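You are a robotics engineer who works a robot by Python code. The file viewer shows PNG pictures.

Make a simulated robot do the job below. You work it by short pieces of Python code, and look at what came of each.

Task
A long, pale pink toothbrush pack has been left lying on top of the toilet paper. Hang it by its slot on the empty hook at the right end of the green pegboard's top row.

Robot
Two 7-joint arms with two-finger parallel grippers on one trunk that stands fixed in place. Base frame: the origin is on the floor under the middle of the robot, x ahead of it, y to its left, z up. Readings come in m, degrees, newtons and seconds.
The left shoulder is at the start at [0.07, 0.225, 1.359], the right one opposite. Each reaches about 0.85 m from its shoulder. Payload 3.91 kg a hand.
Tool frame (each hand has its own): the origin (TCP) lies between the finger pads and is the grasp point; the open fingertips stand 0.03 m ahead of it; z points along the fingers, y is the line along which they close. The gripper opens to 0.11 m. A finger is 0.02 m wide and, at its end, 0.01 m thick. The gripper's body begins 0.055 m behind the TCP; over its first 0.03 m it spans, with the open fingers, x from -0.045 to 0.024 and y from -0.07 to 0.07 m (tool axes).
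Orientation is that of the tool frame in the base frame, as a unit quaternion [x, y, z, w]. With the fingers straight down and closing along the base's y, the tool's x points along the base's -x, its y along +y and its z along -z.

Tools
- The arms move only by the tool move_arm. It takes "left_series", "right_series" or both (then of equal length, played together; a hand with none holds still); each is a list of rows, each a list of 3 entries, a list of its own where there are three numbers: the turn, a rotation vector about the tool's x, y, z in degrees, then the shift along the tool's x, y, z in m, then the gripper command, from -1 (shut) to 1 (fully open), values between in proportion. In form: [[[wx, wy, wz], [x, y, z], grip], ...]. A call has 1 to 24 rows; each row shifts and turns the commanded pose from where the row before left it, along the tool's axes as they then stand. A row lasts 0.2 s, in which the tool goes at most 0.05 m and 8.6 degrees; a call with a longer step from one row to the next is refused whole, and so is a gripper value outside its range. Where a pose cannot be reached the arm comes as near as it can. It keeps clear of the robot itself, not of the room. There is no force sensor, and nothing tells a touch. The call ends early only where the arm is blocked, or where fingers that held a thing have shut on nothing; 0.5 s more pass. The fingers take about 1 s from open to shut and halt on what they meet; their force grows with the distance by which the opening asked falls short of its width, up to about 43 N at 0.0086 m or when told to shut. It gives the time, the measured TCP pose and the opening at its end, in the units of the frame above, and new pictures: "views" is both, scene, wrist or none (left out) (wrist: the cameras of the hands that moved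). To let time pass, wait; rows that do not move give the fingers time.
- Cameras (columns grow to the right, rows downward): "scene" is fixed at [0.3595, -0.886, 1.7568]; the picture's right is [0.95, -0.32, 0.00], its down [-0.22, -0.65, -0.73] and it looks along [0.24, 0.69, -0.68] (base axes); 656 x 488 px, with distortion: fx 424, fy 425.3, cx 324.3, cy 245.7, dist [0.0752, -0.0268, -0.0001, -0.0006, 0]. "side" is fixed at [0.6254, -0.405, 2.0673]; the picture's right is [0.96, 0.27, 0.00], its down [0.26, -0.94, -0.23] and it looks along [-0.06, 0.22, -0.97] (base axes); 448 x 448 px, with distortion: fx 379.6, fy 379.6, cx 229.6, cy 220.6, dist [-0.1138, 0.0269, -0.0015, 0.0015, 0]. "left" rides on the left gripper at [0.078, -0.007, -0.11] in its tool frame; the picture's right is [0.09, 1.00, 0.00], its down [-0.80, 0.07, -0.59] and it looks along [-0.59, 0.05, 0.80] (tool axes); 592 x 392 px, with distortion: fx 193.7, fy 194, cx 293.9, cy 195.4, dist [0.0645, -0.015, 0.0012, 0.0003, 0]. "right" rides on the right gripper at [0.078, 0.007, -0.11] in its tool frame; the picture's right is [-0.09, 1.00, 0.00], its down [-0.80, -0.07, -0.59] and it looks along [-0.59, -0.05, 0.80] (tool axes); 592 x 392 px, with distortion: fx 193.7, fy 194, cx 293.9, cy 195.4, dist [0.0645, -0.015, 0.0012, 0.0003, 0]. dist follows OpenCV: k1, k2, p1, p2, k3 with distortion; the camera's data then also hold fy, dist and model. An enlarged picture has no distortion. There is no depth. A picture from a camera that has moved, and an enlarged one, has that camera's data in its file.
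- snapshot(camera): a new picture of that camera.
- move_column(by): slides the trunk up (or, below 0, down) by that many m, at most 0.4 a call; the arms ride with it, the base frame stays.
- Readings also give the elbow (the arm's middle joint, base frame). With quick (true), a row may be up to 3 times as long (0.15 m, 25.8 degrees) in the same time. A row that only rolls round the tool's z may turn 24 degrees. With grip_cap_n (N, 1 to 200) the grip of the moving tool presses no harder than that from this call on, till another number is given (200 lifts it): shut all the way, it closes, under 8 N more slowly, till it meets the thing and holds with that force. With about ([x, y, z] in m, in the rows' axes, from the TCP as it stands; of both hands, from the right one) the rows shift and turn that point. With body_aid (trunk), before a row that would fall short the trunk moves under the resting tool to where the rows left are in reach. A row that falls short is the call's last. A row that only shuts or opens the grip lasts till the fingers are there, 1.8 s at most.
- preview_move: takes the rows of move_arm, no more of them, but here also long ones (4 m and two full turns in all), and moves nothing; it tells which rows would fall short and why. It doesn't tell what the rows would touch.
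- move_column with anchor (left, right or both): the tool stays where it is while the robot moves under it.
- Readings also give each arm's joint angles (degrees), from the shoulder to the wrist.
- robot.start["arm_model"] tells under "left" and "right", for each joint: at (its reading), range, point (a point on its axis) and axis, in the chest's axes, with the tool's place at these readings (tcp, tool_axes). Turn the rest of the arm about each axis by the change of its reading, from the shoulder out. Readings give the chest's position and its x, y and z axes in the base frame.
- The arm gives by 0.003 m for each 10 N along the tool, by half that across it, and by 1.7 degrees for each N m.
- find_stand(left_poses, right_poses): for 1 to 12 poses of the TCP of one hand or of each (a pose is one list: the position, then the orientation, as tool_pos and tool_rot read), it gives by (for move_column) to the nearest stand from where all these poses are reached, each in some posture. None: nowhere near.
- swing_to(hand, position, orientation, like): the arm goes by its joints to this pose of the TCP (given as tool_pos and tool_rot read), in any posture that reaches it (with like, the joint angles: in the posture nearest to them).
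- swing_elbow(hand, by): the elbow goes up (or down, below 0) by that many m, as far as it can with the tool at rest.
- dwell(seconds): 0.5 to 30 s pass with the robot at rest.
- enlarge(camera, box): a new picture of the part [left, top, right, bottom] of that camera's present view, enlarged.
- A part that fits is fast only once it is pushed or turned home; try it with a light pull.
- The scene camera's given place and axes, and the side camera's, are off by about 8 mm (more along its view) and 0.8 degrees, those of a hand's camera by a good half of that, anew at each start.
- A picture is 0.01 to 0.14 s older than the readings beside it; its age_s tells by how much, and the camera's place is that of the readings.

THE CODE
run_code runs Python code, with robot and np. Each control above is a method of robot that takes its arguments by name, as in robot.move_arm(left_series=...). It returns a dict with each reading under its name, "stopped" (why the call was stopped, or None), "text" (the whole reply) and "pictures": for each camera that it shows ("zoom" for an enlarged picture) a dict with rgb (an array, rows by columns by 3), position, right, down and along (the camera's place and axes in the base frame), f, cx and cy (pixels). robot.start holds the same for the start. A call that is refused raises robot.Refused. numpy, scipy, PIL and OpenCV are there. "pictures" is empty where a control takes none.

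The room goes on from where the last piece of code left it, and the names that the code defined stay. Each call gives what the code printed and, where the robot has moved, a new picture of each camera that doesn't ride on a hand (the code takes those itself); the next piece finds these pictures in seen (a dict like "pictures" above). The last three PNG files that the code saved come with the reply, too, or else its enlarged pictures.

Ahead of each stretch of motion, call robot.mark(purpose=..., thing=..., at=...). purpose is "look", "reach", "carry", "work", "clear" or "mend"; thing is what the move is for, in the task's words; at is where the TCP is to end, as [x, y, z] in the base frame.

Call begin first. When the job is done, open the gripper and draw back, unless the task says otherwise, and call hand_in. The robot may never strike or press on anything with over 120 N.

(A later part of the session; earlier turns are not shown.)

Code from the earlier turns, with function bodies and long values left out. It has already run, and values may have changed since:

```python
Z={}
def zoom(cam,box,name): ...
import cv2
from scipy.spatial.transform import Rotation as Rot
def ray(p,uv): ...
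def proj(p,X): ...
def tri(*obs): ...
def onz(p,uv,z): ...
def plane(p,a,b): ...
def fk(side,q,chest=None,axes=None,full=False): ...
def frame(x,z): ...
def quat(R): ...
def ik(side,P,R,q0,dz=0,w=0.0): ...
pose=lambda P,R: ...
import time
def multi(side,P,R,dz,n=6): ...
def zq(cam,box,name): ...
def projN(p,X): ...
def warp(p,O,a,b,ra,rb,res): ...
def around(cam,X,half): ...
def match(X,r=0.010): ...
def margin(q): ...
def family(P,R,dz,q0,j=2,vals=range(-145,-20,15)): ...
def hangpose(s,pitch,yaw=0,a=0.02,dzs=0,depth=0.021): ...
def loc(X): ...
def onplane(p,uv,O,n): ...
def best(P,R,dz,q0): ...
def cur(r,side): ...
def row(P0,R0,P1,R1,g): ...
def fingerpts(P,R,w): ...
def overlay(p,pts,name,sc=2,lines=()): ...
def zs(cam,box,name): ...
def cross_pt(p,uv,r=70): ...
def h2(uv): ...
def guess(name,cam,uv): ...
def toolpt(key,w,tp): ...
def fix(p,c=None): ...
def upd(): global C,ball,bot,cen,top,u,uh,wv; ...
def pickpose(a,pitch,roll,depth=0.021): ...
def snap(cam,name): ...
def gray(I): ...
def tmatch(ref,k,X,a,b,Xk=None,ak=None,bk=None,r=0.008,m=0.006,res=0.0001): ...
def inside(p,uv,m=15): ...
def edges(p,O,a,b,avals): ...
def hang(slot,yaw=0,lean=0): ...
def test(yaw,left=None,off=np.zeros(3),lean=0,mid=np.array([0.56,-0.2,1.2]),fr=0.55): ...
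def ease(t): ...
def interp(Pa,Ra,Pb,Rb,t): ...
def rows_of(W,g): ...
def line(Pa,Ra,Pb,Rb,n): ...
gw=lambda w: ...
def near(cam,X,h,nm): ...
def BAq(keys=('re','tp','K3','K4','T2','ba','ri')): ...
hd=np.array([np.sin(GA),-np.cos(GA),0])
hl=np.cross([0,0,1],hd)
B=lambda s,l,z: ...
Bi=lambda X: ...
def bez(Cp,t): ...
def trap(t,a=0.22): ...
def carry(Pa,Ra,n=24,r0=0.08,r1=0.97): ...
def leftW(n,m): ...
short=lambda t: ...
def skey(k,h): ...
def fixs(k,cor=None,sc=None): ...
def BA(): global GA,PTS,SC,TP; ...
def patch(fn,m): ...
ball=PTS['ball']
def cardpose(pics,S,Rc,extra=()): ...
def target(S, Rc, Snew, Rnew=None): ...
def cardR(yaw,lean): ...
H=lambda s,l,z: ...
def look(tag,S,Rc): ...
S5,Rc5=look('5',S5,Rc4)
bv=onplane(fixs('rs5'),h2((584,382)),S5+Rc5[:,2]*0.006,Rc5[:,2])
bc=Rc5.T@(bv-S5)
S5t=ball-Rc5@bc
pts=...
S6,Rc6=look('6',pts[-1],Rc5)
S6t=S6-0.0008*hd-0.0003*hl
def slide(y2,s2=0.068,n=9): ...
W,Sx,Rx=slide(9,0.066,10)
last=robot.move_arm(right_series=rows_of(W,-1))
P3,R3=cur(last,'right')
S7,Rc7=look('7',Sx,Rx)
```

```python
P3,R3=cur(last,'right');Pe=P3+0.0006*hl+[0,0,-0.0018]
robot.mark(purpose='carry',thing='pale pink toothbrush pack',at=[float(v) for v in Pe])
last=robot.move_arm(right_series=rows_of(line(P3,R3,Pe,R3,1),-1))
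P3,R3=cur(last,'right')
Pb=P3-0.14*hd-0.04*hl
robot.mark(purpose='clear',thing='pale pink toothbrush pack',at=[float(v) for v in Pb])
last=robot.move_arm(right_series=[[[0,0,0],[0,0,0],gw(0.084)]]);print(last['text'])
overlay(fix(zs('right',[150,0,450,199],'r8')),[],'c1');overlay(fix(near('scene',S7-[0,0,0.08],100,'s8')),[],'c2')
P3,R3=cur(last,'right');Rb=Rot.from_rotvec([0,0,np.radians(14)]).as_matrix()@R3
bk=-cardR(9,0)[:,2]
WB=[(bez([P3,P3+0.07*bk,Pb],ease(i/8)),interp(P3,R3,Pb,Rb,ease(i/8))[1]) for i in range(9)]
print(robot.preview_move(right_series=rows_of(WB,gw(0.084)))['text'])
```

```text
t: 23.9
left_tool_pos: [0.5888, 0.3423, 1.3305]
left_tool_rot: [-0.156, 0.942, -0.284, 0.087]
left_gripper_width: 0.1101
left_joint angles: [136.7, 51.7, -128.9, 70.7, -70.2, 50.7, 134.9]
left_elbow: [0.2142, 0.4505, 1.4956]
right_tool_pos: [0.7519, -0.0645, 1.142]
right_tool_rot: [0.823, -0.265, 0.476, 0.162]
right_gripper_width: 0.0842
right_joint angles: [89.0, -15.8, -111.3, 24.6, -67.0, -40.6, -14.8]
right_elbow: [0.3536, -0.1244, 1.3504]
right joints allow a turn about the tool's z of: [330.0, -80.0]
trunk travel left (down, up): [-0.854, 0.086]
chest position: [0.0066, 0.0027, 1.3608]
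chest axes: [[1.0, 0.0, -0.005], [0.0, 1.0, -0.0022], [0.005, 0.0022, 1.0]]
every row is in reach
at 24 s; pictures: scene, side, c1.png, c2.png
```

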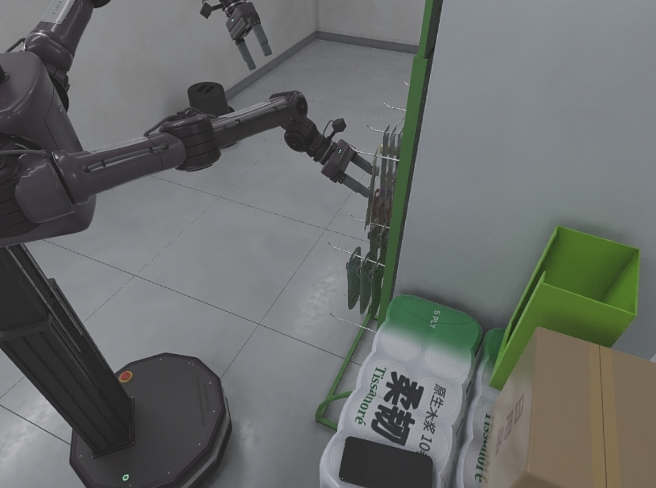

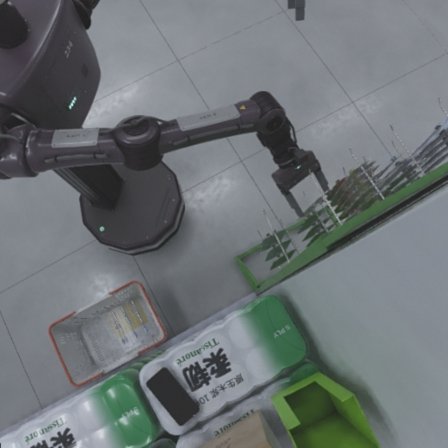

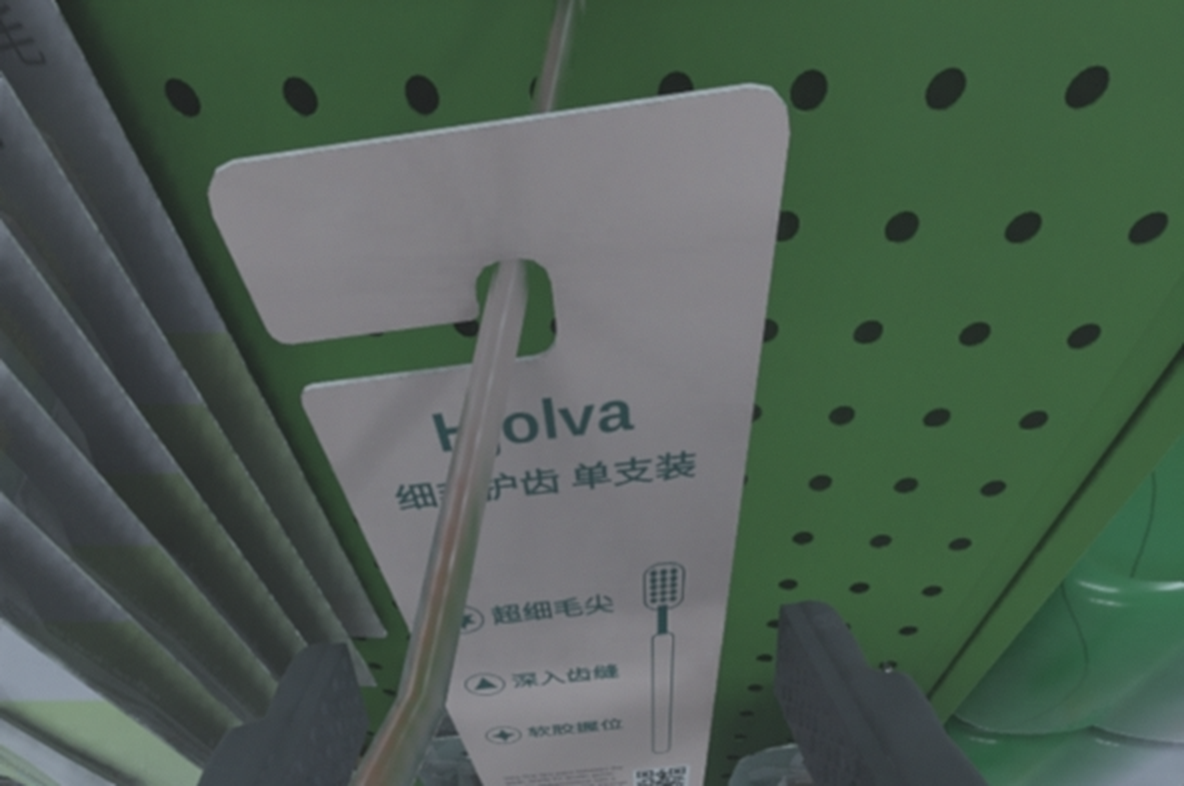

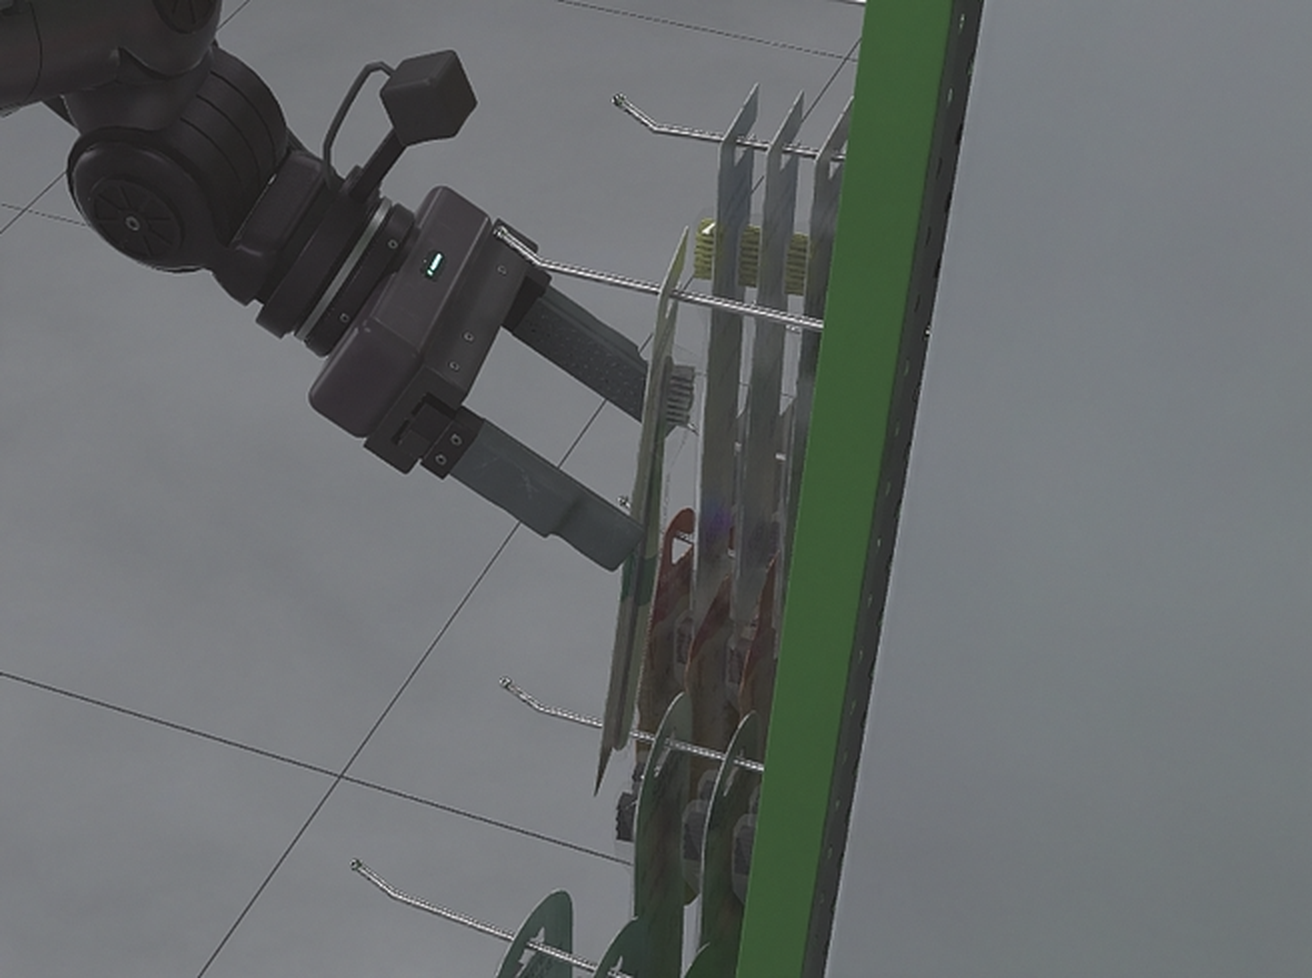

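```python
robot.mark(purpose='clear',thing='pale pink toothbrush pack',at=[float(v) for v in Pb])
last=robot.move_arm(right_series=rows_of(WB,[gw(0.084)]*3+[1]*5));print(last['text'])
a=near('scene',S7-[0,0,0.08],100,'s9')['rgb']
time.sleep(2.5)
b=near('scene',S7-[0,0,0.08],100,'s9b')['rgb']
print('changed px',(np.abs(cv2.GaussianBlur(gray(a),(0,0),1).astype(int)-cv2.GaussianBlur(gray(b),(0,0),1))>15).sum())
overlay(snap('right','r9'),[],'c1');overlay(Z['s9b'],[],'c2');overlay(near('side',S7,70,'d9'),[],'c3')
```

```text
t: 26.1
left_tool_pos: [0.5901, 0.3413, 1.3323]
left_tool_rot: [-0.156, 0.942, -0.284, 0.087]
left_gripper_width: 0.1101
left_joint angles: [136.7, 51.3, -129.0, 70.2, -70.4, 51.0, 134.8]
left_elbow: [0.2168, 0.4502, 1.4964]
right_tool_pos: [0.6221, 0.0042, 1.1412]
right_tool_rot: [0.848, -0.166, 0.493, 0.102]
right_gripper_width: 0.1099
right_joint angles: [101.0, -8.6, -115.5, 73.5, -84.8, -40.3, 19.6]
right_elbow: [0.3598, -0.1608, 1.409]
right joints allow a turn about the tool's z of: [150.0, -120.0]
trunk travel left (down, up): [-0.854, 0.086]
chest position: [0.0055, 0.0029, 1.3588]
chest axes: [[1.0, -0.0001, -0.0049], [0.0001, 1.0, -0.002], [0.0049, 0.002, 1.0]]
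changed px 0
at 26 s; pictures: scene, side, c1.png, c2.png, c3.png
```

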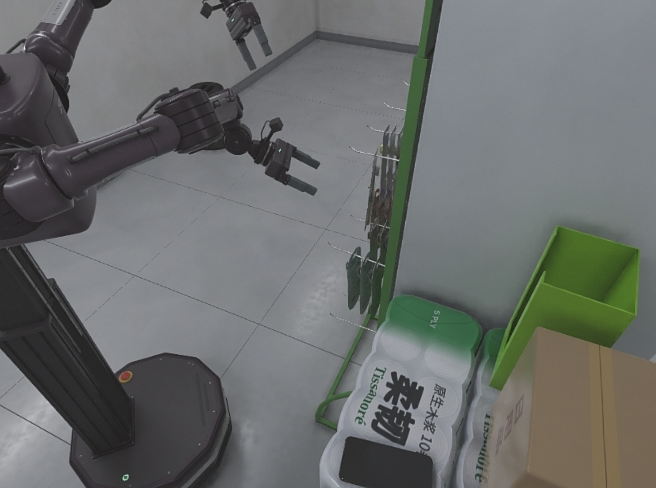

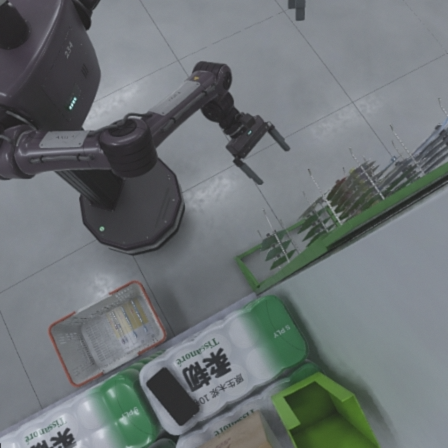

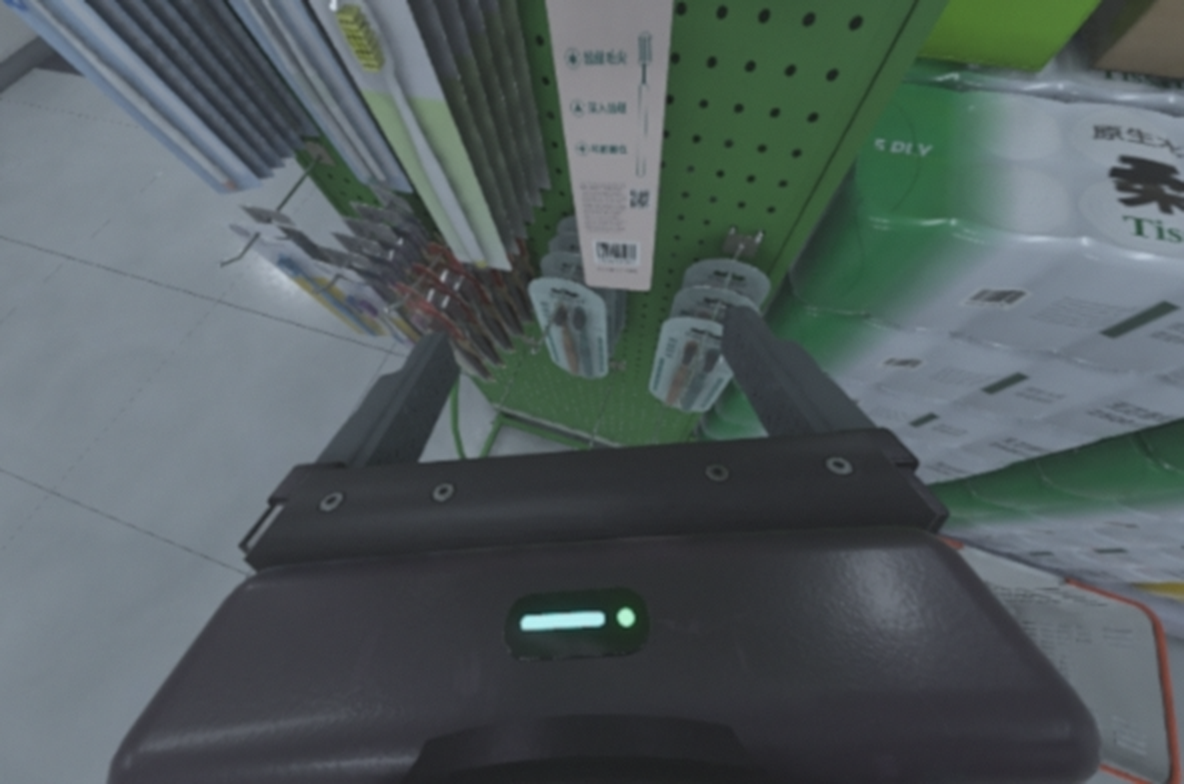

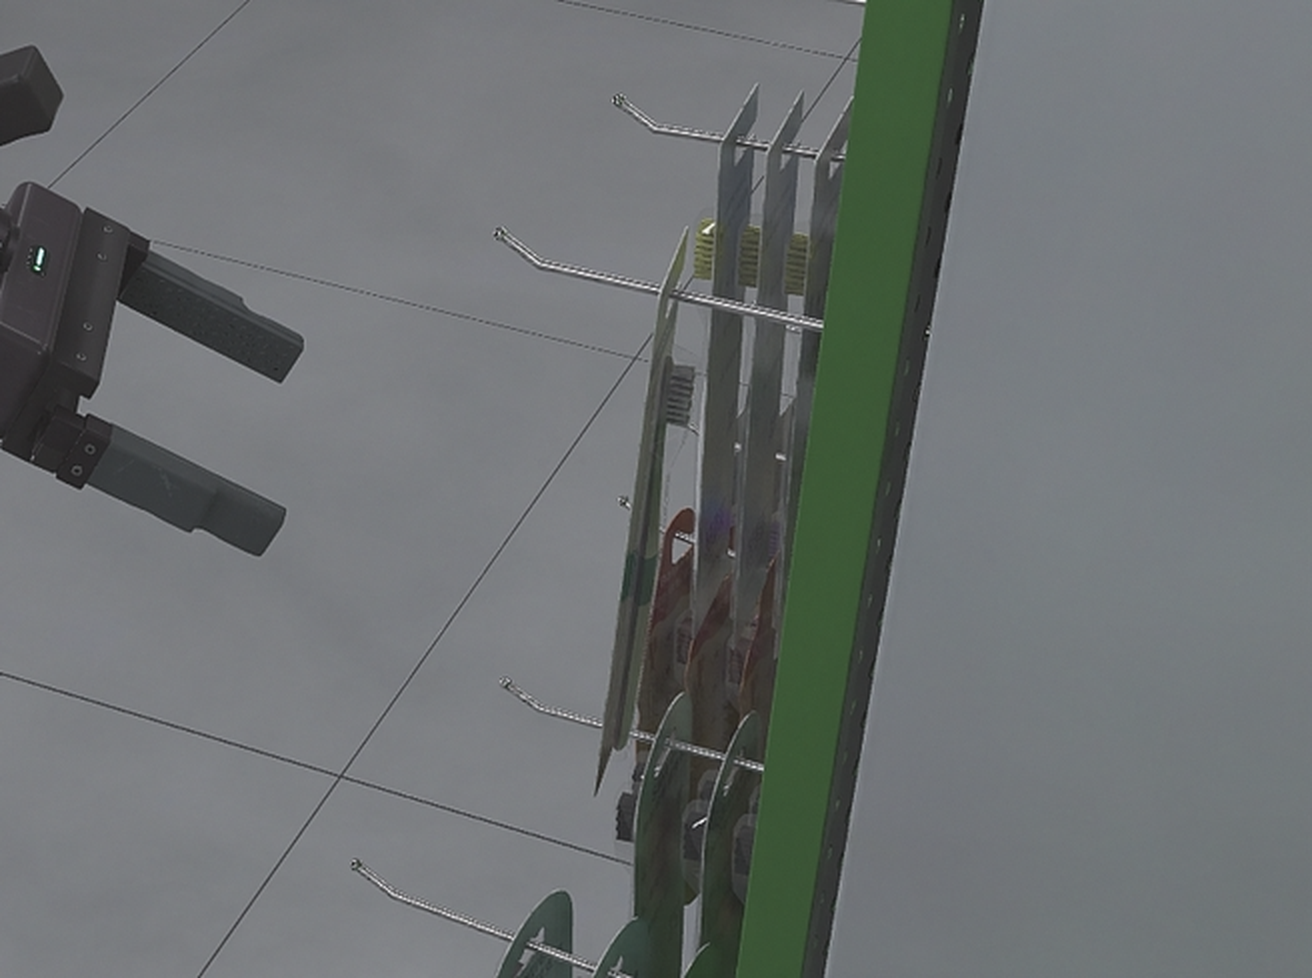

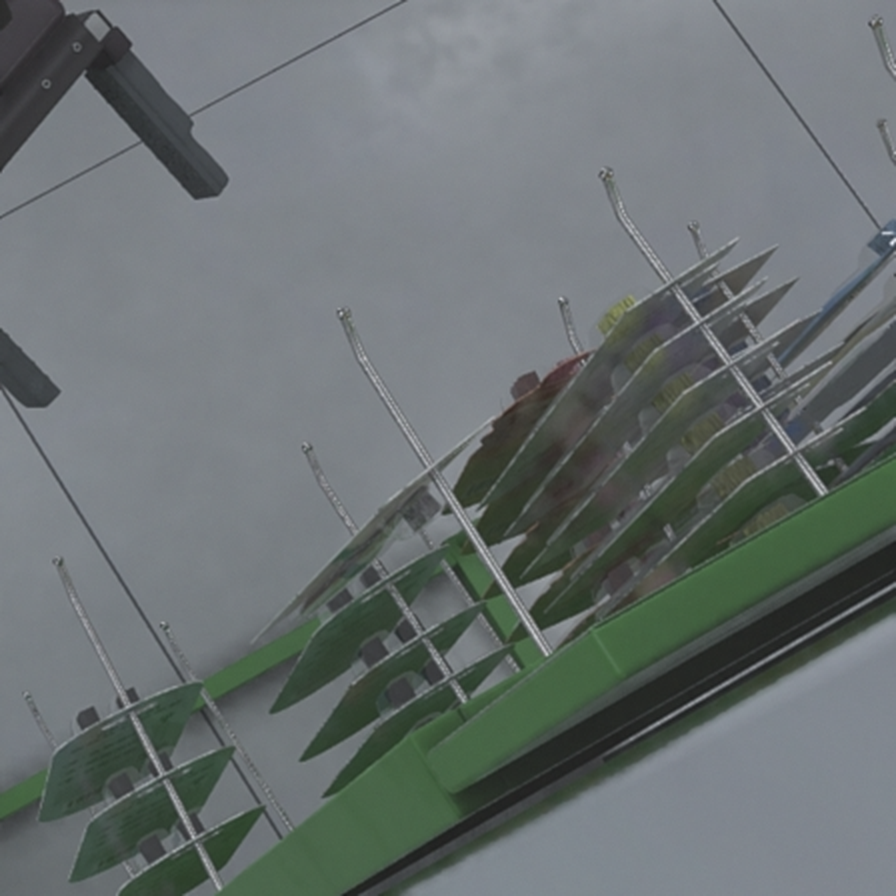

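Request:
hand_in()

```text
Handed in.
```

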